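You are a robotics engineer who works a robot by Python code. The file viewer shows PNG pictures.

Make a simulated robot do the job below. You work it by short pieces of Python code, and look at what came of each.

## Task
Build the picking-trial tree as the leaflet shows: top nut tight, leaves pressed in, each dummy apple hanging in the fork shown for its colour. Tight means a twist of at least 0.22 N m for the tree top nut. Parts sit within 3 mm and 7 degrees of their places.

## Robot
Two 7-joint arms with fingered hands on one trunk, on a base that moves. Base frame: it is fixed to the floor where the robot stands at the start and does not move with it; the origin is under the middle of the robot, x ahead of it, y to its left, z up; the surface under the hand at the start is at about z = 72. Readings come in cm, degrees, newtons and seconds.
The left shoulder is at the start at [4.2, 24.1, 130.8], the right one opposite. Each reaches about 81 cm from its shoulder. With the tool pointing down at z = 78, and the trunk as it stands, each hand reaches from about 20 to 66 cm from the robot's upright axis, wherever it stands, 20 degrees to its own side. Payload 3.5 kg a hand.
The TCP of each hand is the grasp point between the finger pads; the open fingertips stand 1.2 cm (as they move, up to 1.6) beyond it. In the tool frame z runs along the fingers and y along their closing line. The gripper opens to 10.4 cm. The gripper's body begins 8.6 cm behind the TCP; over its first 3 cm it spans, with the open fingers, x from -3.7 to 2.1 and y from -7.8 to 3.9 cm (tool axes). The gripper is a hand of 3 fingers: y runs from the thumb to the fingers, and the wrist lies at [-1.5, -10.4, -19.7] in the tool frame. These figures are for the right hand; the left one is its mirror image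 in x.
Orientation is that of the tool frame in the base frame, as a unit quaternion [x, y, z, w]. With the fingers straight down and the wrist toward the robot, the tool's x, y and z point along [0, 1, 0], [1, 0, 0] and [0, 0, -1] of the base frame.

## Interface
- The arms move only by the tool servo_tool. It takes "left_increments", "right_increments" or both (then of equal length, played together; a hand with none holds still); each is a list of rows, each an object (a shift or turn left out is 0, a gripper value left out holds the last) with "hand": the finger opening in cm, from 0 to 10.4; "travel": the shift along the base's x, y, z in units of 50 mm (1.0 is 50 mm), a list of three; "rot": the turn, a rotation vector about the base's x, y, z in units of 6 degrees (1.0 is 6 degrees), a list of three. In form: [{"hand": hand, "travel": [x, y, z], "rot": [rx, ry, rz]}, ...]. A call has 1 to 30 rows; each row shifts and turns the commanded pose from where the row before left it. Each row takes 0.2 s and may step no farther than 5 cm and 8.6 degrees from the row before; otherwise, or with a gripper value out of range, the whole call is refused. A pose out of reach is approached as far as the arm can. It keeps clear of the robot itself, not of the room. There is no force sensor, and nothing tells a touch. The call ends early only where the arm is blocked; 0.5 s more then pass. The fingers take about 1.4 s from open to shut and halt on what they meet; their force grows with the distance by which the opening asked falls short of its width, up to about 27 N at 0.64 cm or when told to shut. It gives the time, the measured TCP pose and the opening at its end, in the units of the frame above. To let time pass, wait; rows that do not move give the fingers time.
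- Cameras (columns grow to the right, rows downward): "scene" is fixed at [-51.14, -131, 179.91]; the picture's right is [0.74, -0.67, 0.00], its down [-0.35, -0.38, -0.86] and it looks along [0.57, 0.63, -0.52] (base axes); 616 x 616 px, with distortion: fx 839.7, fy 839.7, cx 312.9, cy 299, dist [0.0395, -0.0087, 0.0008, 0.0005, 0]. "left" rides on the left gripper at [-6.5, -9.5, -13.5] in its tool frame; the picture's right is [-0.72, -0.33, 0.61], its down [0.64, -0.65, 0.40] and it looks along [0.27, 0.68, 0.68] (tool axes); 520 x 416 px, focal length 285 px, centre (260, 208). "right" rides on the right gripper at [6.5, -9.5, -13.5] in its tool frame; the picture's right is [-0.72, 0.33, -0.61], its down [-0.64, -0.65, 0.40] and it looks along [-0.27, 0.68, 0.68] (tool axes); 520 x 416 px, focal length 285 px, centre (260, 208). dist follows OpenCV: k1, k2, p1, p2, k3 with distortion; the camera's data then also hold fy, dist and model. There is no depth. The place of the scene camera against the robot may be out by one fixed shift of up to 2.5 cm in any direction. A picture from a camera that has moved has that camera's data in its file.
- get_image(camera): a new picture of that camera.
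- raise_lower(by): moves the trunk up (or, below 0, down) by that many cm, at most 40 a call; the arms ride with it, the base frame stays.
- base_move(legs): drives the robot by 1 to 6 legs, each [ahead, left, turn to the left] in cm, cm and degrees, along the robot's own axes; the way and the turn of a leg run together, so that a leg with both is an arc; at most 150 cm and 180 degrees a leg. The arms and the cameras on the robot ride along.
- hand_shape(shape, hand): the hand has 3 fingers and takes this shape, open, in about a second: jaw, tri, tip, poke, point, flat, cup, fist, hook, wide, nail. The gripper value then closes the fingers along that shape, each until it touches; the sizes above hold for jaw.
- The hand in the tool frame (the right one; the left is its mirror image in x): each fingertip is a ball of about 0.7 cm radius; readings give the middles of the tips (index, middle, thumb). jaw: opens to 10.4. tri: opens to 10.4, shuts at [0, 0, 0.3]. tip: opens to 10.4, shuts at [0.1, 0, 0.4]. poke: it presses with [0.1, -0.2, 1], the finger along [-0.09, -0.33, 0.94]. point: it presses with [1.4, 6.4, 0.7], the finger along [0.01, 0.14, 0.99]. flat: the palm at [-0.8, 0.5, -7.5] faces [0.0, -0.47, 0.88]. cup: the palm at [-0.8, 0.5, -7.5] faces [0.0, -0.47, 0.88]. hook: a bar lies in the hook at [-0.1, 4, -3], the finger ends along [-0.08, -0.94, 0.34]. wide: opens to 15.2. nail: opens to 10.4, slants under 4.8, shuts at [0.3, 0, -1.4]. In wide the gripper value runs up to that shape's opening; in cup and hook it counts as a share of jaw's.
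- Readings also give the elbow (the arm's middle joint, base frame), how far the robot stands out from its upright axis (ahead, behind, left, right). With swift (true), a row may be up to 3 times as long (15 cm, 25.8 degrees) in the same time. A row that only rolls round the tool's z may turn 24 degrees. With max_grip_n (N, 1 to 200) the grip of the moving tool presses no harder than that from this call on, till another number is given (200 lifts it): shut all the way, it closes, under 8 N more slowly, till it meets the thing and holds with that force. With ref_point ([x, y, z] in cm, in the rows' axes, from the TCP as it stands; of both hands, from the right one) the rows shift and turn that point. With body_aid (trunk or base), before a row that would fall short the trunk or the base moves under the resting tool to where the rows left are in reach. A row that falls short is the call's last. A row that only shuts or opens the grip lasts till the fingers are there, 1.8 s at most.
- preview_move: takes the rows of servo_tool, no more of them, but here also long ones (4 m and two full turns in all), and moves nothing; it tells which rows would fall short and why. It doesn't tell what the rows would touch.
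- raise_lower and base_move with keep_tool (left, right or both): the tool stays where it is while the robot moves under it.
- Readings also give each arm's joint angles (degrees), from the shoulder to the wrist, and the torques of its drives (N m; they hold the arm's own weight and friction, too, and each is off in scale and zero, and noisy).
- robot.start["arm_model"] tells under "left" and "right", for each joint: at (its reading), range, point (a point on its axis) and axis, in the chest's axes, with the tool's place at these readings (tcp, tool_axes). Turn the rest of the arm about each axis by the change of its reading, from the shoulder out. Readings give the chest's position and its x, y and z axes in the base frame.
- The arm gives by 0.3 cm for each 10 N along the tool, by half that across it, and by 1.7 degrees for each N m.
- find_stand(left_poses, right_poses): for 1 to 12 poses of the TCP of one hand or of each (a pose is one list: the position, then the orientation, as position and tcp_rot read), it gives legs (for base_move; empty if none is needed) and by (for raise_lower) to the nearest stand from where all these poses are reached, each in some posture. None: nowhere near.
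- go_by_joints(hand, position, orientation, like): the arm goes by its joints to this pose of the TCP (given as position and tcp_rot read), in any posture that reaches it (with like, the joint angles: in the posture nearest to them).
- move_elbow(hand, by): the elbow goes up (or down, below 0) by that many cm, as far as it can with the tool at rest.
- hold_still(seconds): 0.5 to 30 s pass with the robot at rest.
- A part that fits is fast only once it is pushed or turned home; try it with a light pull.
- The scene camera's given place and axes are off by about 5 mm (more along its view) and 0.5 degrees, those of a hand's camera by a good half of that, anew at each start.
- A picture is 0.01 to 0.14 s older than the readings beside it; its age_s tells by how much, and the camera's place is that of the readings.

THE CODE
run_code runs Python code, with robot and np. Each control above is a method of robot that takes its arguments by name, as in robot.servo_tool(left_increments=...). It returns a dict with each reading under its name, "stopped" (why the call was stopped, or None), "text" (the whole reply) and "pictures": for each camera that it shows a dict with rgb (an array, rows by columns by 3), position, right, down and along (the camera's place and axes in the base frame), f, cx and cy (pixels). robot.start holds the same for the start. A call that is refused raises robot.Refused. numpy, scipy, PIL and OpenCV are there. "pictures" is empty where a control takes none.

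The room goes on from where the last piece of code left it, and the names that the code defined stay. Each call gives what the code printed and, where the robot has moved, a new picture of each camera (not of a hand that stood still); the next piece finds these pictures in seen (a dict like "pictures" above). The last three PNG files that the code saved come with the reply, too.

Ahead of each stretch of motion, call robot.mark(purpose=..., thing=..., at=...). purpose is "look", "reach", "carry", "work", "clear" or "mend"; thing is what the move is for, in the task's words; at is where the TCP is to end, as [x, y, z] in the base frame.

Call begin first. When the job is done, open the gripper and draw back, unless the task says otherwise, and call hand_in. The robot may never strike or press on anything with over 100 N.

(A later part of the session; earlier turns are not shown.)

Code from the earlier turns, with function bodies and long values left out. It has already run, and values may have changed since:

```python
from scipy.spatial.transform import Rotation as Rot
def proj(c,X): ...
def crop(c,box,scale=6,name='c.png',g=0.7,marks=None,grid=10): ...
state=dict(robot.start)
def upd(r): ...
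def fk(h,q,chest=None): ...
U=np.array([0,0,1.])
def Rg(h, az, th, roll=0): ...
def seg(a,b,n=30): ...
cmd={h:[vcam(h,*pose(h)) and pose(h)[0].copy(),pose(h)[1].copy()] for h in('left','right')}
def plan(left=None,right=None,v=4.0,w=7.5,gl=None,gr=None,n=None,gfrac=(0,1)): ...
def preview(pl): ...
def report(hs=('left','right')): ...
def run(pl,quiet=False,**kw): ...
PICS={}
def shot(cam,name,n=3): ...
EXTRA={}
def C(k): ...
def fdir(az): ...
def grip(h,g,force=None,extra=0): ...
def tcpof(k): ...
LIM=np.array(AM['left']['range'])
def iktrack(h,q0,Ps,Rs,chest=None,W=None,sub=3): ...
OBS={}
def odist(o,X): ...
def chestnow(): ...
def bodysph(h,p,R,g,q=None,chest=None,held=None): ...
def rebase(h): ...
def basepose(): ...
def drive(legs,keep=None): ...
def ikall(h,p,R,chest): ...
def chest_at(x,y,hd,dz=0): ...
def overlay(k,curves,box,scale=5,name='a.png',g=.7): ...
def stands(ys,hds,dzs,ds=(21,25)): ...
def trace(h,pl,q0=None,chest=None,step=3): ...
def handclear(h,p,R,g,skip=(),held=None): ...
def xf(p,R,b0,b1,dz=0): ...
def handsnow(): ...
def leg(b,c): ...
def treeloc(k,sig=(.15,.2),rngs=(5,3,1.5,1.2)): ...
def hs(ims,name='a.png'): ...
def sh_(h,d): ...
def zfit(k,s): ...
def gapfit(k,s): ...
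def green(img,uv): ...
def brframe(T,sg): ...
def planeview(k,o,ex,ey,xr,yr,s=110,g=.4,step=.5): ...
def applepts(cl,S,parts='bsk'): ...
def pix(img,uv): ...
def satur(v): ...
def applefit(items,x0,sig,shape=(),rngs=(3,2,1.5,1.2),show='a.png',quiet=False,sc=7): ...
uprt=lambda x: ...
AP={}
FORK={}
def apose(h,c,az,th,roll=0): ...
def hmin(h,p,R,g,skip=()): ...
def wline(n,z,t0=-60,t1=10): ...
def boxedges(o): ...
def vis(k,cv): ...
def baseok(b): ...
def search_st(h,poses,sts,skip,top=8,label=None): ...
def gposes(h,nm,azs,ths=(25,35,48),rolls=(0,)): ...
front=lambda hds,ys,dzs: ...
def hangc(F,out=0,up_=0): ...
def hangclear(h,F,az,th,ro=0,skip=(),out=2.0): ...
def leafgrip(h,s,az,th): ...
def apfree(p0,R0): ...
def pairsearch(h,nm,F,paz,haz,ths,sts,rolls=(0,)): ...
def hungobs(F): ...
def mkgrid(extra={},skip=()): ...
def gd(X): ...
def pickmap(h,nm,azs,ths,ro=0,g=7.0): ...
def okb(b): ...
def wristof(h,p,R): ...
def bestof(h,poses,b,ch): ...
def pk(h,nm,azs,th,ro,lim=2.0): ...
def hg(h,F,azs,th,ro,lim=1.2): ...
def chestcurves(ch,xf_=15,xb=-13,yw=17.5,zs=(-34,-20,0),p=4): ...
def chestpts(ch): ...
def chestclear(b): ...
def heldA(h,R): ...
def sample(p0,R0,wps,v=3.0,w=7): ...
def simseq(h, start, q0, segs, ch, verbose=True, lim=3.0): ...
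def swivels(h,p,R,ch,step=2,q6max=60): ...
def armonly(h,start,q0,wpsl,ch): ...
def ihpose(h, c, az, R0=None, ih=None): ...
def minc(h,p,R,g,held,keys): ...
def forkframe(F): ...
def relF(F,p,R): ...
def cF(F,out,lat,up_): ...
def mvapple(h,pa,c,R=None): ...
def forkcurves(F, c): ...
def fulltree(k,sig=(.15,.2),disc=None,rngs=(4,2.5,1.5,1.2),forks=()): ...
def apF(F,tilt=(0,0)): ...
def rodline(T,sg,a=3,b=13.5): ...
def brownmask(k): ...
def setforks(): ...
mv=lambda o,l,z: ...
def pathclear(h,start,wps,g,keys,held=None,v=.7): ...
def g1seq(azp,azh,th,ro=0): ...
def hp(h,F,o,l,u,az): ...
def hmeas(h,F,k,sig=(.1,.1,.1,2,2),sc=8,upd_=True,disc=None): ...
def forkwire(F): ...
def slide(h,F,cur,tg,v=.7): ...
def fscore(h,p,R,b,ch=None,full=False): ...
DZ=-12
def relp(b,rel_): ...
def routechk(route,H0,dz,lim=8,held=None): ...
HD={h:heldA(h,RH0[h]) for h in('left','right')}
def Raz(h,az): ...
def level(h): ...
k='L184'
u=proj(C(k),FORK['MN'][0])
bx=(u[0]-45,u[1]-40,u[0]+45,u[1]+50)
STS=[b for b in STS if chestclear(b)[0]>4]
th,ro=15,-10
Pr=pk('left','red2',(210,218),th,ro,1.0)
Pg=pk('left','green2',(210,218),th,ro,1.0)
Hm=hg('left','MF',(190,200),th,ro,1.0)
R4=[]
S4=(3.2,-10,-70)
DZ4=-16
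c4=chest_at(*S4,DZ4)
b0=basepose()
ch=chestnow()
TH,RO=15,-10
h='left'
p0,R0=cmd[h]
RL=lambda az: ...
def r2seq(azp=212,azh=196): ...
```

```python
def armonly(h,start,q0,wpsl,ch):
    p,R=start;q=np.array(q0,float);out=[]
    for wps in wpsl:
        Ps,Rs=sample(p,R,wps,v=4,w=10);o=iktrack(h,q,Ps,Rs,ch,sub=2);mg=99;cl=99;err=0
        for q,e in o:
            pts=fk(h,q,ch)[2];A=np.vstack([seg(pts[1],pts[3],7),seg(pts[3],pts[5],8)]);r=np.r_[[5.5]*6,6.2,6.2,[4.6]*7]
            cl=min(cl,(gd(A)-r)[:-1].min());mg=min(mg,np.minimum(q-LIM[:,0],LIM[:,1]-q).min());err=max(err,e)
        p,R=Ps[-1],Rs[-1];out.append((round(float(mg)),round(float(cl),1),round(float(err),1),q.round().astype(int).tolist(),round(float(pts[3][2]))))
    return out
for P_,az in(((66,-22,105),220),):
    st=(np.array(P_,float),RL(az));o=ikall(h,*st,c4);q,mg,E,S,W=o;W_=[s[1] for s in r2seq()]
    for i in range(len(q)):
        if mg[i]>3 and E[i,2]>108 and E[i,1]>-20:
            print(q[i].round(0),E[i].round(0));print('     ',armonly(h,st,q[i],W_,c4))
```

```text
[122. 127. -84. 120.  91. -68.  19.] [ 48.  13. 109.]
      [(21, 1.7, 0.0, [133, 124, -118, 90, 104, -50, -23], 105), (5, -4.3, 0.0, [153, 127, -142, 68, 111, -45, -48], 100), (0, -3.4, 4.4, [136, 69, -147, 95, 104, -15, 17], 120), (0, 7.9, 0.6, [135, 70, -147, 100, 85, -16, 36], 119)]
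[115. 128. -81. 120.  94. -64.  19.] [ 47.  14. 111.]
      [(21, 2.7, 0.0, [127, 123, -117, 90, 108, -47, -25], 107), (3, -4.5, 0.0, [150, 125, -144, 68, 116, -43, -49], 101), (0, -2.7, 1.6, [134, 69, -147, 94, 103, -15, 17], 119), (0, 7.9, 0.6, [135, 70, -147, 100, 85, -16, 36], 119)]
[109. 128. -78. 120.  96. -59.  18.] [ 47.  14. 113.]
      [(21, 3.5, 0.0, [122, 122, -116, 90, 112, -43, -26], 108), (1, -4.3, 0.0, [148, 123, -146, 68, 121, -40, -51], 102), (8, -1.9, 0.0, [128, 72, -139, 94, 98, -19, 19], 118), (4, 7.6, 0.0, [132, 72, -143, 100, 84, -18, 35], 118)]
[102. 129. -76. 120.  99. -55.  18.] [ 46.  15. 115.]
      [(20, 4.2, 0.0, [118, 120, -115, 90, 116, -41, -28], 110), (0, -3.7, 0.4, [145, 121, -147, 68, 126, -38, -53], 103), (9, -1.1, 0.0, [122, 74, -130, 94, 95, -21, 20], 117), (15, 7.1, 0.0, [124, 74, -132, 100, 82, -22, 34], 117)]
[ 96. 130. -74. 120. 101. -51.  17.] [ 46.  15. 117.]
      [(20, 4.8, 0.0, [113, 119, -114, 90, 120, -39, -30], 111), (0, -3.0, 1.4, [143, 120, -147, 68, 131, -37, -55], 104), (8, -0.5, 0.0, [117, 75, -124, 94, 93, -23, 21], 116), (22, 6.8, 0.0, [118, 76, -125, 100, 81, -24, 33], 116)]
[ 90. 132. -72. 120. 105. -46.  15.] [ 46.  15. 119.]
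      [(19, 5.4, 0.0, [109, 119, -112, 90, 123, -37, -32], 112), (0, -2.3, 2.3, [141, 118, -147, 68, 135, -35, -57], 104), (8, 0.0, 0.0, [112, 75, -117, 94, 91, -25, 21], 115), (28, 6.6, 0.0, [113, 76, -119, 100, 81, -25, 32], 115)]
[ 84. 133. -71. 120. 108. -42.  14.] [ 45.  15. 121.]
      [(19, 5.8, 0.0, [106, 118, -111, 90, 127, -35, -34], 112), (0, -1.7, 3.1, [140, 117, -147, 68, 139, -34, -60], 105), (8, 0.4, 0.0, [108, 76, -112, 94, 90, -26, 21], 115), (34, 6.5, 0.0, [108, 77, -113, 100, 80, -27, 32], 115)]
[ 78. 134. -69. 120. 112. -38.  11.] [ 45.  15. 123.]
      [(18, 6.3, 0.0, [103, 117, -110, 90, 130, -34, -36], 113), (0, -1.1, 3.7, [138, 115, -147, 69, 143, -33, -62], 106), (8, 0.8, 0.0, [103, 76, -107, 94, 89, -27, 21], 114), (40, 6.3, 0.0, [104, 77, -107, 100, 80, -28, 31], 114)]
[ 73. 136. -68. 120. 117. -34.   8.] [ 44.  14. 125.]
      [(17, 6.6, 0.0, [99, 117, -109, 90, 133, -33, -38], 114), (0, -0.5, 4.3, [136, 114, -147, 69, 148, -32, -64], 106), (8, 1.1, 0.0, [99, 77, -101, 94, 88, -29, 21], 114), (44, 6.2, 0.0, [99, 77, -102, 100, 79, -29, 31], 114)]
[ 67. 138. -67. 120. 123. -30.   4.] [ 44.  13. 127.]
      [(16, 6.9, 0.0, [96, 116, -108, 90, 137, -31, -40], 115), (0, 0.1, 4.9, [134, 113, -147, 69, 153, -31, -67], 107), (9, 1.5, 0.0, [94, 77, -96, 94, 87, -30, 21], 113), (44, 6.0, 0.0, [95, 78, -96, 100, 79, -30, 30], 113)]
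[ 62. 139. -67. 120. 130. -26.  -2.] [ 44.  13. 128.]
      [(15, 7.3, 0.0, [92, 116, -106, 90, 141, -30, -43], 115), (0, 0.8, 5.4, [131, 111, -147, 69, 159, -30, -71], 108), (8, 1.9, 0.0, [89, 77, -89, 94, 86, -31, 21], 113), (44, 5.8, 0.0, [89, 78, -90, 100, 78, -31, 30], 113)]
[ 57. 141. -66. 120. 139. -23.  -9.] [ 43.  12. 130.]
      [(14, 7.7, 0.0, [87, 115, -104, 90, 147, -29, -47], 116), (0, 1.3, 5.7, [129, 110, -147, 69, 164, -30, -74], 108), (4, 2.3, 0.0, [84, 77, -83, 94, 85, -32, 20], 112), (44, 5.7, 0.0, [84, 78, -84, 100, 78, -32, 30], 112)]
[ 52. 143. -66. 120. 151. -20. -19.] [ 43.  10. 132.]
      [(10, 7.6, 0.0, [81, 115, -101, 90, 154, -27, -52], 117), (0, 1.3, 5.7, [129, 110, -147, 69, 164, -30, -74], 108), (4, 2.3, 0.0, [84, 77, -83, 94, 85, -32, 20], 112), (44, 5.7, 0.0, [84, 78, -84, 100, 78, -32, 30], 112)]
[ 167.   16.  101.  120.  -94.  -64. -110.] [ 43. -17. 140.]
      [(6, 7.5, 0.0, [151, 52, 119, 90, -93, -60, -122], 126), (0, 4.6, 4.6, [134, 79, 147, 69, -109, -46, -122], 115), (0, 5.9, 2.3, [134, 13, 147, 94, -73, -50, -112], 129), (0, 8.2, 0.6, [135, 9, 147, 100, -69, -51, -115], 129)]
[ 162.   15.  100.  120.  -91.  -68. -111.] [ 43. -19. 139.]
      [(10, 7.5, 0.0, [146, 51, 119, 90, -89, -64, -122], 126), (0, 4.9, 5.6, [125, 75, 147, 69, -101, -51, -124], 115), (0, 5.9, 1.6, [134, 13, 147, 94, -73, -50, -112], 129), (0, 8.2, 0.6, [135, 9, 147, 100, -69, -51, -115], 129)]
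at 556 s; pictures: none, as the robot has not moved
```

```python
def armcl(h,q,ch):
    pts=fk(h,q,ch)[2];A=np.vstack([seg(pts[1],pts[3],9),seg(pts[3],pts[5],12)]);r=np.r_[[5.5]*8,6.2,6.2,[4.6]*11]
    return round(float(min((odist(OBS[k],A)-r).min() for k in OBS)),1)
pp,Rp=apose(h,AP['red2'],212,TH,RO)
for S4,DZ4 in(((3.2,-10,-70),-16),((4.1,-16,-70),-12),((3.2,-10,-55),-16)):
  c4=chest_at(*S4,DZ4);q,mg,E,S,W=ikall(h,pp,Rp,c4);print(S4,DZ4,S.round(0),W.round(0))
  for i in range(len(q)):
    cl=armcl(h,q[i],c4)
    if cl>1 and mg[i]>0:
        back=[[(pp+[-.3,-.3,6],Rp),(pp+[-1.5,-1.5,13],Rp)],[(np.array([71,-22,99.]),RL(215)),(np.array([66,-22,105.]),RL(220))]]
        print(' ',q[i].round(0),E[i].round(0),cl,armonly(h,(pp,Rp),q[i],back,c4))
```

```text
(3.2, -10, -70) -16 [ 29. -10. 115.] [74. -4. 91.]
  [-57.  75.  25.  68.   1.  29.  94.] [ 55.   5. 110.] 1.2 [(0, 2.7, 4.3, [-66, 61, 66, 90, -60, 39, 150], 110), (0, 6.3, 9.6, [-66, 53, 101, 120, -86, 62, 172], 111)]
  [-62.  78.  25.  68.  11.  30.  89.] [ 55.   4. 110.] 1.8 [(0, 2.7, 4.9, [-66, 61, 66, 90, -60, 39, 150], 110), (0, 6.3, 9.6, [-66, 53, 101, 120, -86, 62, 172], 111)]
  [  88.   95. -138.   68.   36.   33.   73.] [ 57.   2. 113.] 3.2 [(22, 4.4, 0.0, [63, 114, -93, 90, -3, 25, 111], 120), (1, 8.6, 0.0, [44, 146, -66, 120, -2, 18, 136], 135)]
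  [  60.   94. -114.   68.   43.   35.   69.] [ 57.   1. 113.] 3.4 [(33, 5.0, 0.0, [49, 114, -86, 90, 16, 26, 96], 122), (0, 8.6, 0.8, [38, 147, -66, 120, 19, 19, 117], 136)]
  [ 15.  93. -73.  68.  50.  37.  66.] [ 57.  -0. 114.] 3.4 [(30, 5.7, 0.0, [15, 117, -71, 90, 52, 35, 71], 126), (0, 8.5, 5.0, [23, 147, -68, 121, 55, 28, 86], 138)]
  [-18.  95. -45.  68.  56.  39.  63.] [ 58.  -1. 114.] 3.4 [(25, 5.7, 0.0, [-11, 122, -63, 90, 75, 49, 61], 127), (0, 8.6, 8.2, [10, 147, -71, 122, 70, 40, 76], 138)]
  [-34.  97. -33.  68.  62.  42.  61.] [ 58.  -3. 114.] 3.4 [(22, 5.7, 0.0, [-22, 125, -62, 90, 82, 55, 59], 127), (0, 8.6, 9.4, [5, 147, -72, 122, 75, 45, 73], 138)]
  [-44.  99. -28.  68.  68.  45.  59.] [ 58.  -4. 115.] 3.4 [(20, 5.7, 0.0, [-26, 127, -61, 90, 85, 58, 58], 127), (0, 8.6, 9.9, [3, 147, -73, 122, 77, 47, 72], 138)]
  [-50. 102. -25.  68.  73.  47.  58.] [ 59.  -5. 115.] 3.4 [(19, 5.7, 0.0, [-29, 128, -61, 90, 87, 61, 58], 126), (0, 8.6, 10.2, [1, 147, -74, 123, 78, 49, 72], 138)]
  [-55. 104. -25.  68.  77.  50.  57.] [ 59.  -6. 115.] 3.4 [(19, 5.7, 0.0, [-32, 128, -61, 90, 89, 62, 58], 126), (0, 8.7, 10.5, [0, 147, -74, 123, 79, 50, 71], 138)]
  [-60. 107. -25.  68.  82.  53.  56.] [ 59.  -7. 115.] 3.4 [(17, 5.7, 0.0, [-34, 129, -61, 90, 91, 65, 58], 126), (0, 8.7, 10.9, [-2, 147, -75, 123, 81, 52, 71], 138)]
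  [-63. 109. -25.  68.  86.  56.  56.] [ 59.  -8. 114.] 3.4 [(14, 5.7, 0.0, [-37, 130, -61, 90, 93, 67, 58], 125), (0, 8.7, 11.3, [-4, 147, -75, 123, 82, 55, 70], 137)]
  [  98.   57.  146.   68.  -70.  -73. -122.] [ 58. -15. 112.] 3.1 [(11, 4.9, 0.0, [124, 43, 116, 90, -72, -83, -119], 122), (24, 8.8, 0.0, [141, 13, 92, 120, -80, -90, -109], 133)]
  [  96.   55.  144.   68.  -67.  -76. -121.] [ 58. -16. 111.] 2.6 [(12, 4.5, 0.0, [120, 41, 115, 90, -70, -85, -118], 121), (21, 8.9, 0.0, [138, 13, 90, 120, -79, -94, -108], 132)]
  [  93.   52.  142.   68.  -63.  -78. -119.] [ 58. -17. 110.] 2.0 [(13, 4.0, 0.0, [117, 40, 115, 90, -67, -88, -117], 119), (17, 8.9, 0.0, [134, 13, 89, 120, -77, -98, -107], 131)]
  [  90.   50.  140.   68.  -59.  -81. -118.] [ 58. -18. 109.] 1.5 [(15, 3.4, 0.0, [113, 39, 114, 90, -64, -91, -115], 118), (14, 8.9, 0.0, [131, 13, 87, 120, -75, -101, -106], 129)]
(4.1, -16, -70) -12 [ 29. -15. 119.] [74. -4. 91.]
  [-44.  72.   5.  58.   9.  37.  84.] [ 54.   0. 111.] 1.6 [(0, 4.0, 6.2, [-66, 57, 60, 85, -50, 38, 135], 113), (0, 7.6, 5.7, [-66, 42, 94, 121, -83, 59, 172], 113)]
  [-45.  75.   1.  58.  17.  38.  80.] [ 55.  -0. 111.] 2.0 [(0, 4.4, 6.1, [-66, 57, 60, 85, -50, 38, 135], 113), (0, 7.6, 5.7, [-66, 42, 94, 121, -83, 59, 172], 113)]
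  [-44.  77.  -4.  58.  24.  39.  76.] [ 55.  -1. 112.] 2.3 [(0, 4.6, 8.6, [-66, 57, 60, 85, -50, 38, 135], 113), (0, 7.6, 5.7, [-66, 42, 94, 121, -83, 59, 172], 113)]
  [-43.  79. -10.  58.  31.  40.  73.] [ 56.  -2. 113.] 2.7 [(0, 3.7, 5.6, [-66, 57, 60, 85, -50, 38, 135], 113), (0, 7.6, 5.7, [-66, 42, 94, 121, -83, 59, 172], 113)]
  [-40.  81. -17.  58.  38.  41.  69.] [ 56.  -2. 113.] 3.0 [(1, 5.7, 0.0, [-46, 122, -60, 85, 94, 71, 54], 126), (0, 8.4, 6.3, [-28, 147, -86, 122, 93, 79, 58], 138)]
  [-33.  84. -29.  58.  44.  43.  67.] [ 57.  -3. 113.] 3.3 [(20, 5.7, 0.0, [-38, 120, -62, 85, 89, 66, 54], 127), (0, 8.4, 6.0, [-21, 147, -85, 122, 90, 72, 58], 139)]
  [-18.  85. -48.  58.  50.  45.  64.] [ 57.  -4. 114.] 3.4 [(31, 5.8, 0.0, [-21, 116, -66, 85, 79, 57, 55], 128), (0, 8.4, 5.1, [-8, 147, -82, 122, 83, 60, 59], 141)]
  [ 12.  86. -82.  58.  56.  47.  62.] [ 58.  -5. 114.] 3.4 [(35, 5.8, 0.0, [13, 112, -81, 85, 59, 42, 62], 127), (0, 8.4, 2.6, [18, 147, -79, 121, 65, 36, 69], 142)]
  [  47.   86. -121.   58.   62.   49.   60.] [ 58.  -6. 114.] 3.4 [(29, 5.7, 0.0, [48, 112, -98, 85, 32, 32, 78], 125), (0, 8.6, 0.0, [38, 147, -79, 121, 32, 21, 95], 139)]
  [  66.   84. -145.   58.   67.   51.   59.] [ 58.  -7. 114.] 3.4 [(7, 5.5, 0.0, [63, 113, -106, 85, 16, 30, 89], 123), (1, 8.7, 0.0, [45, 146, -79, 121, 15, 19, 110], 138)]
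(3.2, -10, -55) -16 [ 28.  -3. 115.] [74. -4. 91.]
  [ 55.  78. -84.  66.  -8.  25. 105.] [ 55.   8. 108.] 1.1 [(20, 2.8, 0.0, [74, 92, -85, 87, -51, 28, 152], 114), (0, 8.3, 12.8, [65, 106, -47, 116, -84, 45, 172], 120)]
  [  68.   78. -101.   66.    3.   24.   99.] [ 56.   7. 109.] 1.6 [(19, 3.2, 0.0, [94, 92, -103, 87, -53, 28, 153], 114), (0, 8.3, 13.0, [98, 101, -72, 116, -89, 55, 172], 116)]
  [  80.   77. -117.   66.   13.   25.   92.] [ 56.   7. 110.] 2.1 [(18, 3.6, 0.0, [115, 93, -123, 87, -55, 29, 154], 113), (0, 8.1, 13.0, [122, 101, -94, 116, -92, 60, 172], 113)]
  [  89.   76. -130.   66.   23.   26.   86.] [ 56.   6. 111.] 2.6 [(0, 4.1, 0.2, [135, 94, -142, 87, -58, 31, 156], 113), (0, 7.2, 12.9, [142, 102, -110, 116, -94, 64, 172], 112)]
  [  96.   74. -141.   66.   32.   27.   80.] [ 57.   5. 112.] 3.0 [(0, 4.6, 2.6, [135, 94, -142, 87, -58, 31, 156], 113), (0, 7.2, 12.9, [142, 102, -110, 116, -94, 64, 172], 112)]
  [  99.   34.  146.   66.  -67.  -68. -117.] [ 57. -12. 112.] 2.3 [(6, 4.4, 0.0, [123, 25, 131, 87, -73, -72, -115], 123), (20, 9.0, 0.0, [149, -2, 116, 118, -81, -72, -103], 136)]
  [  97.   32.  142.   66.  -63.  -71. -116.] [ 56. -13. 111.] 1.8 [(9, 4.0, 0.0, [120, 23, 128, 87, -70, -76, -113], 122), (20, 9.1, 0.0, [145, -3, 113, 118, -79, -77, -102], 135)]
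  [  95.   30.  139.   66.  -59.  -73. -114.] [ 56. -14. 110.] 1.2 [(12, 3.4, 0.0, [117, 21, 125, 87, -67, -79, -112], 121), (18, 9.1, 0.0, [142, -5, 110, 118, -76, -81, -101], 134)]
at 556 s; pictures: none, as the robot has not moved
```

```python
def armcl(h,q,ch,keys=('leaflet','strut','t3','lfTp','lfMf','t2')):
    pts=fk(h,q,ch)[2];A=np.vstack([seg(pts[1],pts[3],9),seg(pts[3],pts[5],12)]);r=np.r_[[5.5]*8,6.2,6.2,[4.6]*11]
    return round(float(min((odist(OBS[k],A)-r).min() for k in keys)),1)
sq=r2seq()
for S4,DZ4 in(((4.1,-16,-70),-12),((4.1,-16,-65),-16),((4.5,-19,-70),-14)):
  c4=chest_at(*S4,DZ4);q,mg,E,S,W=ikall(h,pp,Rp,c4);print(S4,DZ4,S.round(0),W.round(0))
  for i in range(len(q)):
    cl=armcl(h,q[i],c4)
    if cl>2 and mg[i]>0 and q[i,5]>0:
        back=[[(pp+[-.3,-.3,6],Rp),(pp+[-1.0,-1.0,13],Rp),(pp+[-1.5,-1.5,29],Rp)]]
        print(' ',q[i].round(0),E[i].round(0),cl,armonly(h,(pp,Rp),q[i],back,c4),'| carry',armonly(h,(pp,Rp),q[i],[sq[2][1],sq[3][1]],c4))
```

```text
(4.1, -16, -70) -12 [ 29. -15. 119.] [74. -4. 91.]
  [-44.  77.  -4.  58.  24.  39.  76.] [ 55.  -1. 112.] 2.3 [(0, 4.6, 10.1, [-66, 54, 90, 92, -69, 64, 160], 114)] | carry [(0, 4.5, 10.3, [-46, 103, 26, 100, -85, 12, 172], 121), (0, 8.5, 15.0, [-60, 99, 46, 105, -104, 19, 172], 119)]
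  [-43.  79. -10.  58.  31.  40.  73.] [ 56.  -2. 113.] 2.7 [(0, 3.9, 9.1, [-66, 54, 90, 92, -69, 64, 160], 114)] | carry [(0, 4.0, 10.3, [-46, 103, 26, 100, -85, 12, 172], 121), (0, 8.5, 15.0, [-60, 99, 46, 105, -104, 19, 172], 119)]
  [-40.  81. -17.  58.  38.  41.  69.] [ 56.  -2. 113.] 3.0 [(0, 5.7, 0.4, [-36, 141, -84, 92, 91, 86, 68], 134)] | carry [(0, 5.9, 0.9, [-43, 147, -21, 100, 103, 38, 48], 132), (0, 9.9, 0.2, [-41, 147, -19, 106, 109, 36, 40], 133)]
  [-33.  84. -29.  58.  44.  43.  67.] [ 57.  -3. 113.] 3.3 [(7, 5.8, 0.0, [-28, 140, -83, 92, 86, 80, 68], 136)] | carry [(3, 5.9, 0.0, [-41, 144, -18, 100, 101, 33, 46], 132), (2, 9.9, 0.0, [-39, 145, -18, 106, 109, 33, 39], 133)]
  [-18.  85. -48.  58.  50.  45.  64.] [ 57.  -4. 114.] 3.5 [(8, 5.8, 0.0, [-16, 139, -81, 92, 76, 70, 70], 137)] | carry [(20, 5.9, 0.0, [-35, 118, 1, 100, 82, 6, 44], 127), (24, 8.2, 0.0, [-42, 103, 21, 106, 68, -12, 47], 122)]
  [ 12.  86. -82.  58.  56.  47.  62.] [ 58.  -5. 114.] 3.7 [(11, 5.8, 0.0, [9, 136, -78, 92, 54, 52, 79], 138)] | carry [(28, 6.0, 0.0, [-36, 114, 6, 100, 29, 1, 93], 126), (32, 8.8, 0.0, [-34, 111, 7, 106, 29, -4, 92], 125)]
  [  47.   86. -121.   58.   62.   49.   60.] [ 58.  -6. 114.] 3.9 [(15, 5.8, 0.0, [33, 132, -78, 92, 24, 41, 98], 135)] | carry [(25, 5.8, 0.0, [-36, 113, 7, 100, -24, 1, 146], 125), (25, 9.0, 0.0, [-34, 115, 3, 106, -23, -4, 147], 126)]
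  [  66.   84. -145.   58.   67.   51.   59.] [ 58.  -7. 114.] 4.0 [(9, 5.5, 0.0, [43, 131, -79, 92, 8, 39, 110], 133)] | carry [(0, 5.5, 8.8, [27, 78, -29, 100, -100, 34, 172], 112), (0, 1.1, 9.8, [11, 65, -3, 105, -112, 48, 172], 106)]
(4.1, -16, -65) -16 [ 30. -14. 115.] [74. -4. 91.]
  [  88.   95. -138.   69.   32.   36.   73.] [ 56.   0. 113.] 3.0 [(18, 4.3, 0.0, [50, 129, -67, 93, -11, 41, 129], 128)] | carry [(0, -0.2, 8.8, [37, 69, -24, 102, -105, 49, 172], 105), (0, -3.4, 7.8, [26, 48, 1, 107, -119, 70, 172], 96)]
  [  59.   94. -113.   69.   39.   37.   69.] [ 57.  -1. 113.] 3.4 [(15, 4.9, 0.0, [37, 132, -67, 93, 9, 41, 114], 132)] | carry [(23, 4.9, 0.0, [-32, 121, 9, 102, -22, 3, 149], 124), (21, 8.9, 0.0, [-29, 124, 6, 108, -21, -2, 151], 126)]
  [ 15.  94. -73.  69.  46.  39.  66.] [ 57.  -2. 114.] 3.7 [(7, 5.7, 0.0, [12, 140, -69, 93, 45, 51, 89], 136)] | carry [(22, 5.7, 0.0, [-31, 124, 6, 102, 35, 3, 94], 125), (25, 8.8, 0.0, [-30, 122, 8, 108, 34, -2, 94], 125)]
  [-17.  95. -46.  69.  52.  42.  63.] [ 58.  -3. 114.] 4.0 [(3, 5.8, 0.0, [-6, 144, -74, 93, 66, 64, 78], 136)] | carry [(11, 5.9, 0.0, [-31, 130, 0, 102, 75, 9, 59], 127), (31, 8.4, 0.0, [-32, 116, 14, 108, 73, -8, 50], 123)]
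  [-33.  97. -33.  69.  58.  44.  60.] [ 58.  -4. 114.] 4.2 [(1, 5.7, 0.0, [-13, 146, -76, 93, 73, 70, 75], 136)] | carry [(3, 5.9, 0.0, [-32, 143, -10, 102, 92, 23, 53], 130), (4, 9.9, 0.0, [-30, 143, -9, 108, 102, 21, 41], 131)]
  [-43.  99. -28.  69.  64.  47.  58.] [ 59.  -5. 115.] 4.4 [(0, 5.7, 0.0, [-17, 147, -77, 93, 75, 73, 74], 135)] | carry [(0, 5.8, 0.4, [-33, 147, -13, 102, 94, 27, 53], 131), (0, 9.9, 0.1, [-31, 147, -12, 108, 103, 26, 44], 131)]
  [-50. 102. -26.  69.  69.  49.  57.] [ 59.  -6. 115.] 4.6 [(0, 5.7, 0.1, [-19, 147, -78, 93, 77, 75, 74], 135)] | carry [(0, 5.8, 0.7, [-33, 147, -14, 102, 94, 28, 53], 131), (0, 9.9, 0.1, [-31, 147, -12, 108, 103, 26, 44], 131)]
  [-55. 104. -25.  69.  74.  52.  55.] [ 59.  -7. 115.] 4.6 [(0, 5.7, 0.4, [-21, 147, -79, 93, 79, 77, 73], 135)] | carry [(0, 5.8, 0.8, [-33, 147, -14, 102, 94, 28, 53], 131), (0, 9.9, 0.1, [-31, 147, -12, 108, 103, 26, 44], 131)]
  [-59. 107. -25.  69.  78.  55.  55.] [ 59.  -8. 115.] 4.7 [(0, 5.7, 0.6, [-23, 147, -79, 93, 81, 79, 73], 134)] | carry [(0, 5.8, 0.9, [-33, 147, -14, 102, 94, 28, 53], 131), (0, 9.9, 0.1, [-31, 147, -12, 108, 103, 26, 44], 131)]
  [-63. 109. -26.  69.  83.  58.  54.] [ 60. -10. 115.] 4.7 [(0, 5.7, 0.9, [-25, 147, -80, 93, 83, 81, 73], 134)] | carry [(0, 5.8, 1.0, [-33, 147, -14, 102, 94, 28, 53], 131), (0, 9.9, 0.1, [-31, 147, -12, 108, 103, 26, 44], 131)]
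(4.5, -19, -70) -14 [ 30. -18. 117.] [74. -4. 91.]
  [-66.  75.  16.  61.  25.  42.  75.] [ 55.  -2. 112.] 2.3 [(0, 2.7, 6.9, [-66, 51, 96, 91, -67, 70, 158], 113)] | carry [(0, 2.7, 9.5, [-66, 89, 58, 107, -94, 26, 172], 116), (0, 7.2, 13.0, [-63, 88, 56, 113, -103, 27, 172], 115)]
  [  51.   91. -127.   61.   61.   52.   59.] [ 58.  -8. 114.] 3.9 [(11, 5.6, 0.0, [33, 136, -83, 91, 28, 48, 95], 135)] | carry [(27, 5.6, 0.0, [-14, 112, -13, 108, 4, 1, 117], 125), (30, 8.9, 0.0, [-12, 113, -14, 114, 4, -3, 117], 126)]
  [-59.  92. -21.  61.  67.  55.  58.] [ 58.  -9. 114.] 4.1 [(5, 5.7, 0.0, [-39, 139, -92, 91, 95, 98, 67], 130)] | carry [(0, 5.9, 1.3, [-34, 147, -28, 108, 102, 40, 46], 133), (0, 9.8, 0.2, [-32, 147, -27, 114, 107, 39, 39], 133)]
at 556 s; pictures: none, as the robot has not moved
```

```python
S4,DZ4=(4.1,-16,-68),-12;c4=chest_at(*S4,DZ4);q,mg,E,S,W=ikall(h,pp,Rp,c4)
ride4=(np.array([73,-24,104.5]),Rg(h,215,15,-35))
back=[[(pp+[-.3,-.3,6],Rp),(pp+[-1.0,-1.0,13],Rp)],[(pp+[-1.8,-3,22],Rg(h,213,15,-20)),ride4]]
cands=[]
for i in range(len(q)):
    cl=armcl(h,q[i],c4)
    if cl>2.5 and mg[i]>0 and q[i,5]>0:
        o=armonly(h,(pp,Rp),q[i],back,c4);cands.append(o[-1][3]);print(' ',q[i].round(0),E[i].round(0),cl,o,'| carry',armonly(h,(pp,Rp),q[i],[sq[2][1],sq[3][1]],c4)[-1])
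p3,R3=xf(*ride4,S4,b0);print(p3)
wl_=[(p0-fdir(306)*4+U*1.2,R0),(p0-fdir(306)*9+U*3,R0),(np.array([24.,-30,96]),Rg(h,304,36,-3))]
ql,pl_,_=simseq(h,cmd[h],state['left_joint angles'],[('out',wl_,7.3,None,())],ch)
```

```text
[-35.  80. -15.  58.  27.  38.  75.] [ 56.  -1. 112.] 2.6 [(21, 4.7, 2.8, [-34, 119, -59, 84, 84, 61, 55], 127), (9, 7.8, 0.0, [-12, 138, -76, 112, 103, 76, 42], 138)] | carry (19, 9.6, 0.0, [-38, 128, -1, 105, 111, 13, 22], 129)
  [-29.  82. -25.  58.  34.  39.  71.] [ 56.  -1. 113.] 2.9 [(19, 5.8, 0.0, [-35, 119, -59, 84, 85, 62, 55], 127), (8, 7.8, 0.0, [-13, 139, -76, 112, 104, 77, 42], 138)] | carry (5, 10.0, 0.0, [-40, 142, -12, 105, 108, 28, 37], 132)
  [-19.  84. -40.  58.  41.  41.  68.] [ 57.  -2. 113.] 3.2 [(31, 5.8, 0.0, [-23, 116, -61, 84, 77, 55, 56], 127), (10, 7.8, 0.0, [-1, 137, -77, 112, 99, 68, 40], 138)] | carry (17, 8.2, 0.0, [-49, 106, 28, 105, 67, -11, 48], 122)
  [  2.  86. -65.  58.  47.  43.  65.] [ 57.  -3. 114.] 3.5 [(35, 5.7, 0.0, [1, 112, -71, 84, 62, 44, 61], 127), (14, 7.9, 0.0, [23, 133, -82, 112, 88, 49, 39], 137)] | carry (25, 8.7, 0.0, [-41, 113, 15, 105, 40, -5, 81], 125)
  [  33.   86. -101.   58.   53.   45.   63.] [ 57.  -4. 114.] 3.7 [(37, 5.6, 0.0, [35, 110, -88, 84, 38, 34, 75], 125), (15, 8.0, 0.0, [65, 132, -92, 112, 56, 20, 55], 128)] | carry (27, 9.0, 0.0, [-39, 117, 10, 105, -10, -4, 133], 126)
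  [  59.   85. -131.   58.   59.   47.   61.] [ 58.  -5. 114.] 3.9 [(20, 5.4, 0.0, [59, 110, -101, 84, 16, 30, 89], 123), (15, 8.2, 0.0, [80, 132, -95, 112, 22, 13, 84], 124)] | carry (0, 0.9, 9.6, [19, 64, -11, 104, -113, 48, 172], 106)
[ -3.09   5.65 104.5 ]
   out [23, 46, -20, 135, 33, -73, 77] mg 9 err 0.0 E [-15, -15, 99] body 9.6 {'MN_a': (1.2, 'hand')}
at 556 s; pictures: none, as the robot has not moved
```

```python
ride4=(np.array([74,-21,104.5]),RL(213))
back=[[(pp+[-.3,-.3,6],Rp),(pp+[-1.0,-1.0,13],Rp)],[ride4]]
for i in range(len(q)):
    cl=armcl(h,q[i],c4)
    if cl>3.3 and mg[i]>0 and q[i,5]>0: print(' ',q[i].round(0),E[i].round(0),cl,armonly(h,(pp,Rp),q[i],back,c4))
i=int(np.argmin(np.abs(q-[33,86,-101,58,53,45,63]).sum(1)));qride=np.array(armonly(h,(pp,Rp),q[i],back,c4)[-1][3],float);print(qride)
def jpath(h,qa,qb,ch,g=7.3,n=16,held=None):
    for s in np.linspace(0,1,n):
        qq=qa+(qb-qa)*s;P,R,pts,_=fk(h,qq,ch);X,r,nm=bodysph(h,P,R,g,qq,ch,held);d={k:float((odist(o,X)-r).min()) for k,o in OBS.items()};k=min(d,key=d.get)
        print('  ',P.round(0),R[:,2].round(2),'E',pts[3].round(0),k,round(d[k],1))
jpath(h,ql,qride,ch,n=10)
p3,R3=xf(*ride4,S4,b0)
H0={'left':(p3,R3,qride,7.3),'right':handsnow()['right']}
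for route in([tuple(b0),(-9,-24,-66),S4],[tuple(b0),(-8,-36,-50),S4],[tuple(b0),S4]):
    print(route);routechk(route,H0,DZ,lim=12,held={'right':HD['right']})
```

```text
[  2.  86. -65.  58.  47.  43.  65.] [ 57.  -3. 114.] 3.5 [(35, 5.7, 0.0, [1, 112, -71, 84, 62, 44, 61], 127), (8, 7.2, 0.0, [1, 139, -74, 96, 60, 53, 77], 139)]
  [  33.   86. -101.   58.   53.   45.   63.] [ 57.  -4. 114.] 3.7 [(37, 5.6, 0.0, [35, 110, -88, 84, 38, 34, 75], 125), (13, 7.3, 0.0, [24, 134, -72, 96, 32, 39, 95], 137)]
  [  59.   85. -131.   58.   59.   47.   61.] [ 58.  -5. 114.] 3.9 [(20, 5.4, 0.0, [59, 110, -101, 84, 16, 30, 89], 123), (16, 7.4, 0.0, [39, 131, -73, 96, 8, 35, 112], 134)]
[ 24. 134. -72.  96.  32.  39.  95.]
   [ 24. -30.  96.] [ 0.37 -0.46 -0.81] E [-15. -15.  99.] MN_a 17.0
   [ 24. -27.  94.] [ 0.37 -0.43 -0.83] E [-17. -12. 102.] MN_a 18.7
   [ 23. -24.  91.] [ 0.36 -0.4  -0.84] E [-19. -10. 106.] table 18.1
   [ 22. -19.  89.] [ 0.35 -0.36 -0.86] E [-21.  -9. 110.] table 16.5
   [ 19. -14.  88.] [ 0.34 -0.33 -0.88] E [-23.  -8. 115.] table 16.1
   [15. -9. 89.] [ 0.33 -0.3  -0.9 ] E [-24.  -8. 120.] table 17.3
   [11. -4. 90.] [ 0.32 -0.26 -0.91] E [-25.  -9. 124.] table 20.6
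   [ 6.  1. 94.] [ 0.3  -0.22 -0.93] E [-27. -11. 129.] table 25.7
   [-0.  5. 98.] [ 0.29 -0.18 -0.94] E [-27. -13. 133.] dcab 25.2
   [ -6.   7. 104.] [ 0.27 -0.14 -0.95] E [-28. -16. 137.] dcab 22.9
[(np.float64(-15.52), np.float64(-62.59), np.float64(18.3)), (-9, -24, -66), (4.1, -16, -68)]
drive {('right', 'table'): (11.7, 'hand', 0), ('base', 'dcab'): (34.5, 13), ('base', 'carton'): (6.5, 4), ('axis', 'table'): (37.1, 13), ('left', 'leaflet'): (3.8, 'hand', 13)}
drive {('left', 'leaflet'): (3.7, 'hand', 1), ('base', 'dcab'): (30.2, 13), ('base', 'carton'): (21.1, 0), ('axis', 'table'): (23.0, 13), ('left', 'wall'): (4.8, 'hand', 13)}
[(np.float64(-15.52), np.float64(-62.59), np.float64(18.3)), (-8, -36, -50), (4.1, -16, -68)]
drive {('right', 'table'): (11.7, 'hand', 0), ('base', 'dcab'): (46.5, 13), ('base', 'carton'): (8.7, 2), ('axis', 'table'): (37.8, 13), ('left', 'leaflet'): (4.2, 'hand', 13)}
drive {('left', 'leaflet'): (3.7, 'hand', 2), ('base', 'dcab'): (30.2, 13), ('base', 'carton'): (20.4, 0), ('axis', 'table'): (23.0, 13), ('left', 'wall'): (4.8, 'hand', 13)}
[(np.float64(-15.52), np.float64(-62.59), np.float64(18.3)), (4.1, -16, -68)]
drive {('right', 'table'): (11.7, 'hand', 0), ('base', 'dcab'): (30.2, 13), ('base', 'carton'): (8.3, 2), ('axis', 'table'): (23.0, 13), ('left', 'leaflet'): (3.7, 'hand', 10), ('left', 'wall'): (4.8, 'hand', 13)}
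at 556 s; pictures: none, as the robot has not moved
```

```python
wl_=[(p0-fdir(306)*4+U*1.0,R0),(p0-fdir(306)*9+U*2.2,R0),(np.array([24.5,-33,93.5]),Rg(h,304,38,-2))]
simseq(h,cmd[h],state['left_joint angles'],[('out',wl_,7.3,None,())],chestnow())
run(plan(left=wl_,v=2.8))
shot('left','L185');treeloc('L185');shot('scene','S185');EXTRA['S185']=EXTRA['S166'].copy()
x=applefit([('S185',apF('MN'),'b')],[-0.05,.0,0.05,0,0],[.2,.03,.05,.3,.3],show=None)
ride4=(np.array([73.3,-21,105.3]),RL(213));p3,R3=xf(*ride4,S4,basepose())
robot.mark(purpose='reach',thing='red dummy apple behind the leaflet',at=[76.3,-18.5,74.8])
r=upd(robot.go_by_joints(hand='left',position=[float(x) for x in p3],orientation=[float(x) for x in Rot.from_matrix(R3).as_quat()],like=[float(x) for x in qride]))
print(r['stopped'],state['t']);cmd[h]=[p3.copy(),R3.copy()];report();print(state['chest position'])
```

```text
out [22, 43, -25, 134, 27, -70, 79] mg 10 err 0.0 E [-15, -16, 97] body 9.7 {'MN_a': (1.3, 'hand')}
left read [ 24.58 -32.95  93.47] read-cmd [ 0.08  0.05 -0.03] rot err [-0.13 -0.01  0.1 ] gap 7.48 q [21.6, 42.3, -25.3, 134.1, 26.4, -70.2, 79.1] elbow [-14.98, -16.08, 96.96]
locate L185 [ 0.18  0.15  0.08 -0.18  0.1  -0.12] [218, 33, 34, 18, 21] med 0.17
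apple [-0.146, -0.005, 0.07, 0.017, 0.037] sd [0.053, 0.028, 0.04, 0.298, 0.286] {} [('S185', 35, 0.35)]
None 561.4
left read [ -6.12   6.1  105.36] read-cmd [-0.06 -0.04  0.06] rot err [ 0.14 -0.09 -0.21] gap 7.48 q [25.3, 136.1, -72.7, 98.1, 32.0, 39.0, 94.7] elbow [-28.03, -16.93, 137.94]
right read [ 21.87 -69.82  79.94] read-cmd [ 0.01 -0.02  0.  ] rot err [0. 0. 0.] gap 4.72 q [-16.1, 56.0, -17.4, 133.0, 30.6, -38.4, 53.6] elbow [2.58, -107.56, 101.39]
[-10.42, -60.71, 118.86]
at 561 s; pictures: scene, left
```

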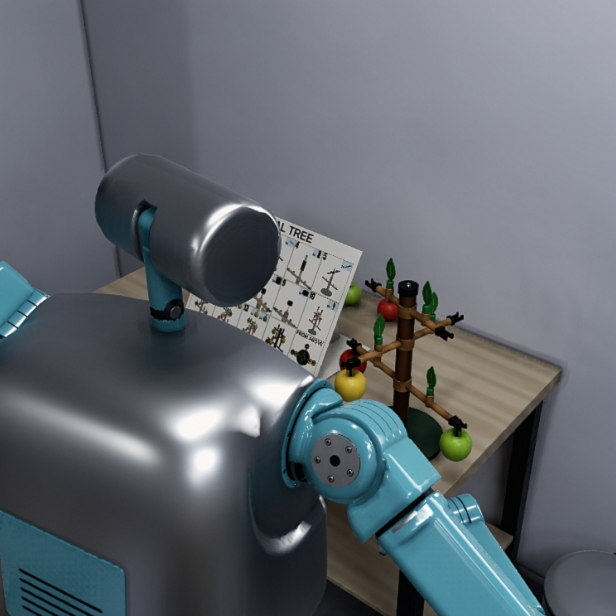

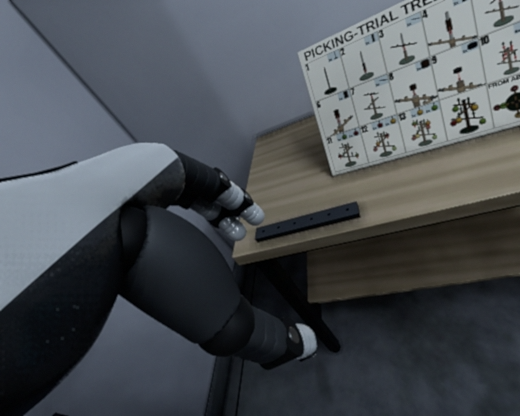

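```python
route=[tuple(basepose()),S4];routechk(route,handsnow(),DZ,lim=12,held={'right':HD['right']})
drive([leg(a,b) for a,b in zip(route[:-1],route[1:])])
for h_ in('left','right'): rebase(h_)
shot('left','L186');shot('right','R186');shot('scene','S186')
```

```text
drive {('right', 'table'): (11.7, 'hand', 0), ('base', 'dcab'): (30.2, 13), ('base', 'carton'): (8.3, 2), ('axis', 'table'): (23.0, 13), ('left', 'leaflet'): (4.6, 'hand', 10), ('left', 'wall'): (5.6, 'hand', 13)}
base [-15.52 -62.58  18.3 ] -> [  3.79 -15.72 -66.7 ] stopped None chest [5.9, -19.95, 118.98] t 565.7
left read [ 72.69 -18.7  105.36] read-cmd [-0.39  0.45  0.06] rot err [-0.11 -0.16 -0.23] gap 7.48 q [25.3, 136.1, -72.6, 98.2, 32.0, 38.9, 94.7] elbow [47.74, 1.65, 137.88]
right read [ -0.52 -52.86  80.07] read-cmd [-0.38  0.73  0.13] rot err [ 0.09 -0.02 -0.28] gap 4.71 q [-16.1, 56.0, -17.4, 133.0, 30.6, -38.4, 53.6] elbow [-40.08, -36.65, 101.33]
at 566 s; pictures: scene, right, left
```

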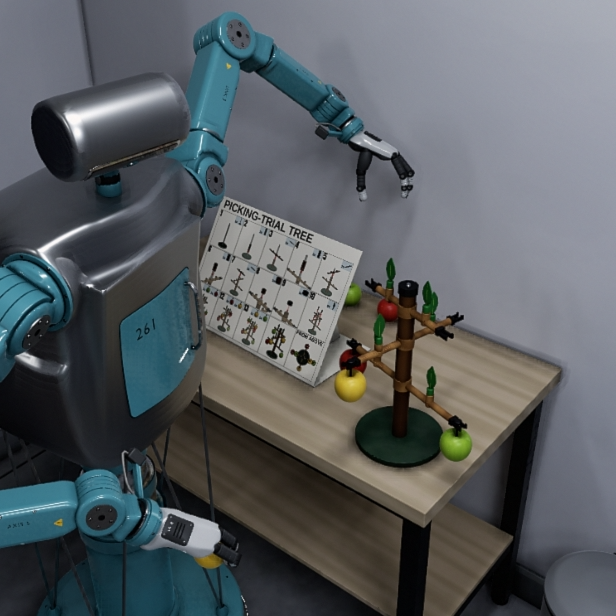

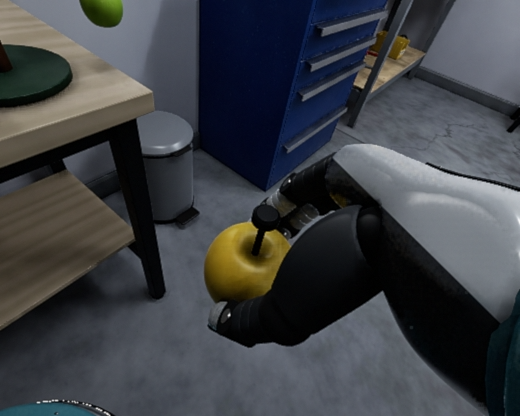

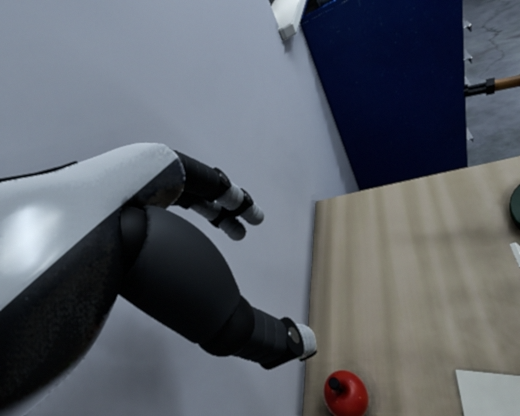

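```python
x=applefit([('L186',uprt,'bsk')],AP['red2'],[.3,.3,.03],show='a.png')
ch=chestnow();sq=r2seq()
sq[0]=('over',[(pp+[-1.0,-1.0,12],Rp)],7.2,None,())
simseq(h,cmd[h],state['left_joint angles'],sq,ch,lim=5)
pl=plan(left=sq[0][1],gl=7.2,v=3);preview(pl);trace(h,pl,step=2)
# arm model over the scene picture
qn=np.array(state['left_joint angles']);X,r,nm=bodysph(h,*cmd[h],7.4,qn,ch);c=C('S186');M=[]
for X_,r_ in zip(X,r):
    u=proj(c,X_);s=c['f']*r_/((X_-c['position'])@c['along']);t=np.linspace(0,6.283,24);M.append(u+s*np.c_[np.cos(t),np.sin(t)])
crop(PICS['S186'],(150,0,450,230),4.5,'b.png',g=.7,marks=M,grid=0);
```

```text
apple [76.281, -18.43, 74.545] sd [0.021, 0.015, 0.03] {} [('L186', 46, 0.41)]
   over [34, 106, -85, 82, 35, 32, 77] mg 15 err 0.0 E [55, 2, 124] body 28.0 {'wall': (3.4, 'hand')}
   down [33, 85, -95, 58, 47, 41, 66] mg 45 err 0.0 E [57, -2, 114] body 30.1 {'wall': (2.3, 'hand'), 'table': (2.5, 'hand'), 'leaflet': (3.5, 'fore'), 'strut': (3.4, 'hand'), 'green2': (3.7, 'hand'), 'green2_s': (3.8, 'hand')}
   carry [-48, 118, 19, 96, -27, 2, 151] mg 13 err 0.0 E [58, -15, 125] body 28.0 {'table': (4.3, 'held'), 'wall': (2.5, 'hand'), 'strut': (4.0, 'hand'), 'leaflet': (2.0, 'hand'), 't3': (4.3, 'hand')}
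   in [-44, 120, 14, 102, -26, -3, 152] mg 20 err 0.0 E [58, -15, 126] body 27.8 {'t2': (1.7, 'hand'), 't2s0': (4.8, 'hand'), 't3': (2.2, 'hand'), 't3s0': (4.0, 'hand'), 'lfMf': (4.9, 'hand'), 'lfTp': (3.4, 'hand')}
every row is in reach
left fingertips at the last pose, as now bent (base frame): [[77.1, -23.5, 87.2], [78.6, -22.7, 86.7], [72.7, -16.0, 85.6]]
   [ 73. -19. 104.] [ 26. 135. -73.  99.  32.  38.  94.] 0.0 [ 48.   2. 137.]
   [ 73. -19. 100.] [ 28. 128. -75.  97.  32.  35.  89.] 0.0 [ 50.   2. 134.]
   [ 74. -19.  95.] [ 30. 120. -78.  93.  32.  32.  84.] 0.0 [ 52.   2. 130.]
   [ 75. -19.  89.] [ 33. 111. -82.  86.  34.  32.  79.] 0.0 [ 54.   2. 126.]
   [ 75. -20.  87.] [ 34. 106. -85.  82.  35.  32.  77.] 0.0 [ 55.   2. 124.]
at 566 s; pictures: scene, a.png, b.png
```

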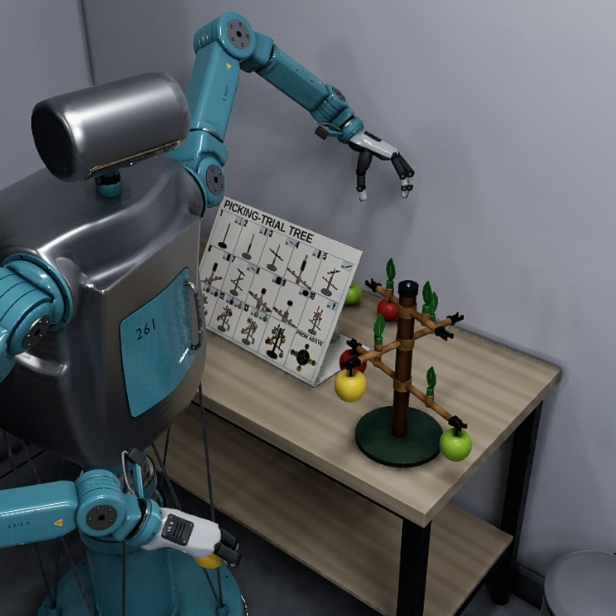

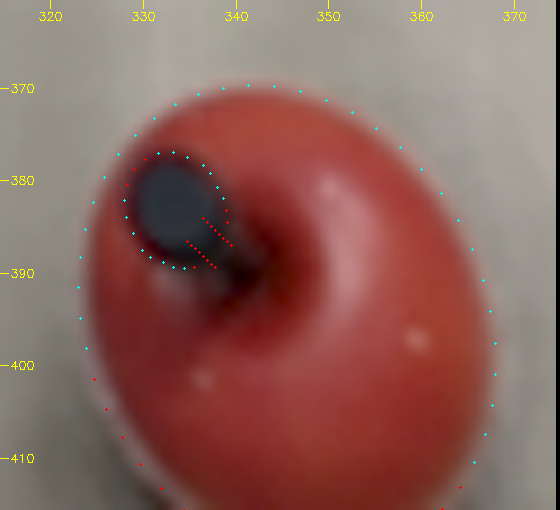

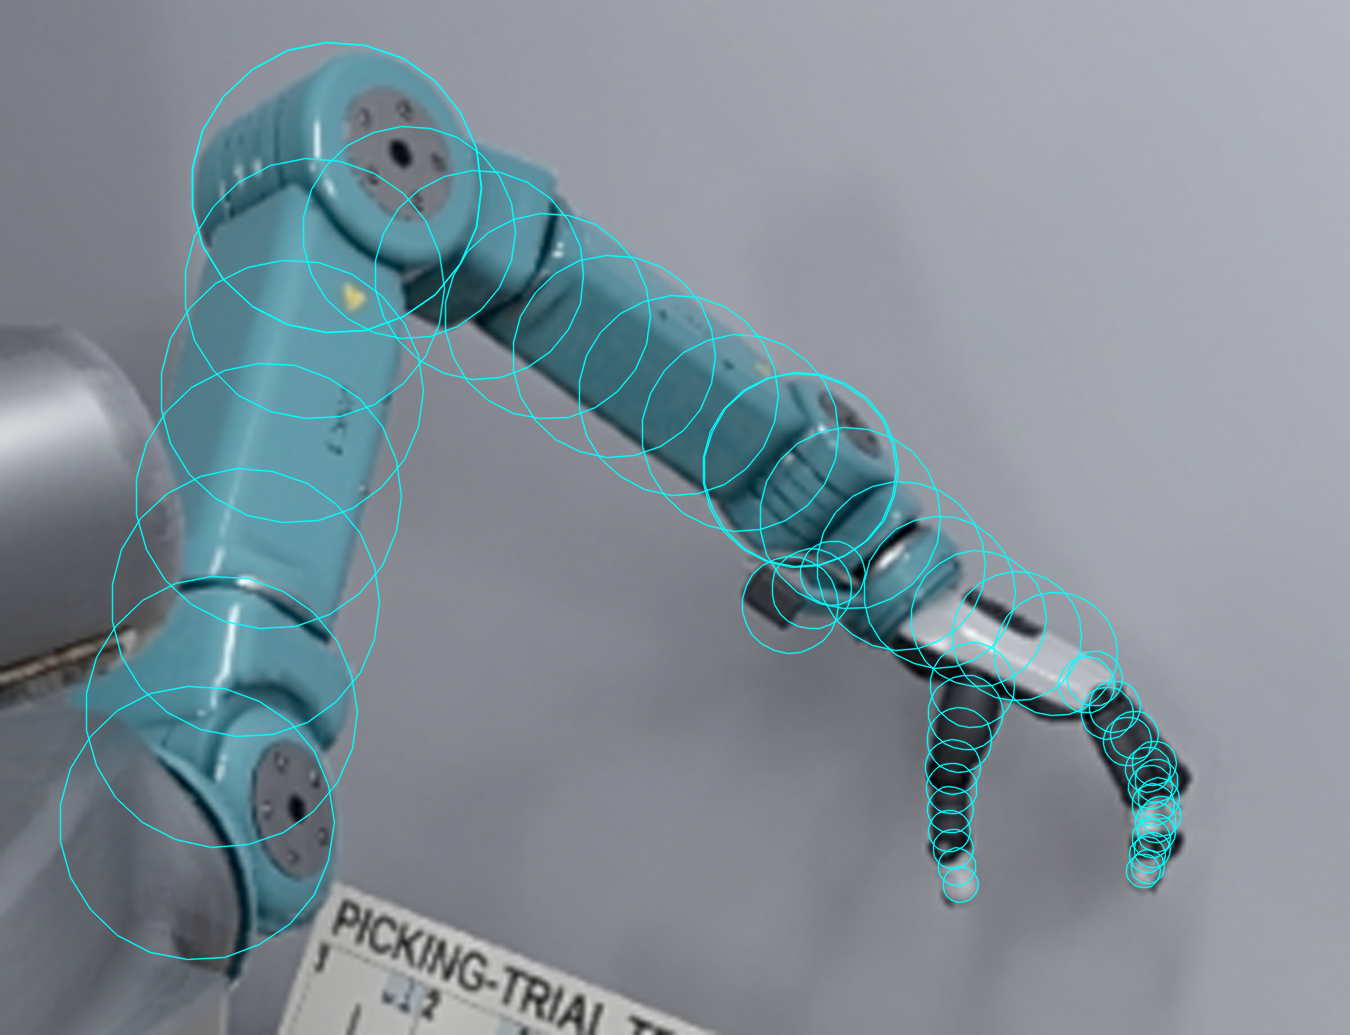

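```python
pl=plan(left=[(pp+[-.8,-.6,13],Rp),(pp+[-.3,-.2,7.5],Rp)],gl=7.0,v=3);trace(h,pl,step=20)
run(pl);print(state['chest position'])
qn=np.array(state['left_joint angles']);simseq(h,cmd[h],qn,[('down',[(pp,Rp)],7,None,('red2','red2_s'))],chestnow(),lim=5)
shot('left','L187');shot('scene','S187');k='L187';print(tcpof(k)[0],cmd[h][0])
x=applefit([(k,uprt,'bsk')],AP['red2'],[.3,.3,.03],show='a.png')
crop(PICS['S187'],(150,100,480,400),4,'b.png',g=.7,grid=0);
```

```text
[ 76. -19.  82.] [ 35.  99. -90.  74.  40.  36.  72.] 0.0 [ 56.   0. 120.]
left read [ 75.95 -18.76  82.19] read-cmd [ 0.06  0.03 -0.07] rot err [ 0.1  -0.01 -0.16] gap 7.16 q [32.9, 98.5, -88.1, 73.2, 39.7, 35.9, 71.7] elbow [56.22, 0.17, 120.53]
[5.89, -19.94, 118.98]
   down [31, 85, -93, 58, 47, 41, 66] mg 53 err 0.0 E [57, -2, 113] body 30.1 {'wall': (2.3, 'hand'), 'table': (2.5, 'hand'), 'strut': (3.4, 'hand'), 'green2': (3.7, 'hand'), 'leaflet': (3.4, 'fore'), 'green2_s': (3.8, 'hand')}
[ 75.92 -18.71  82.16] [ 75.89 -18.79  82.26]
apple [76.414, -18.316, 74.556] sd [0.018, 0.015, 0.027] {} [('L187', 56, 0.32)]
at 568 s; pictures: scene, left, a.png, b.png
```

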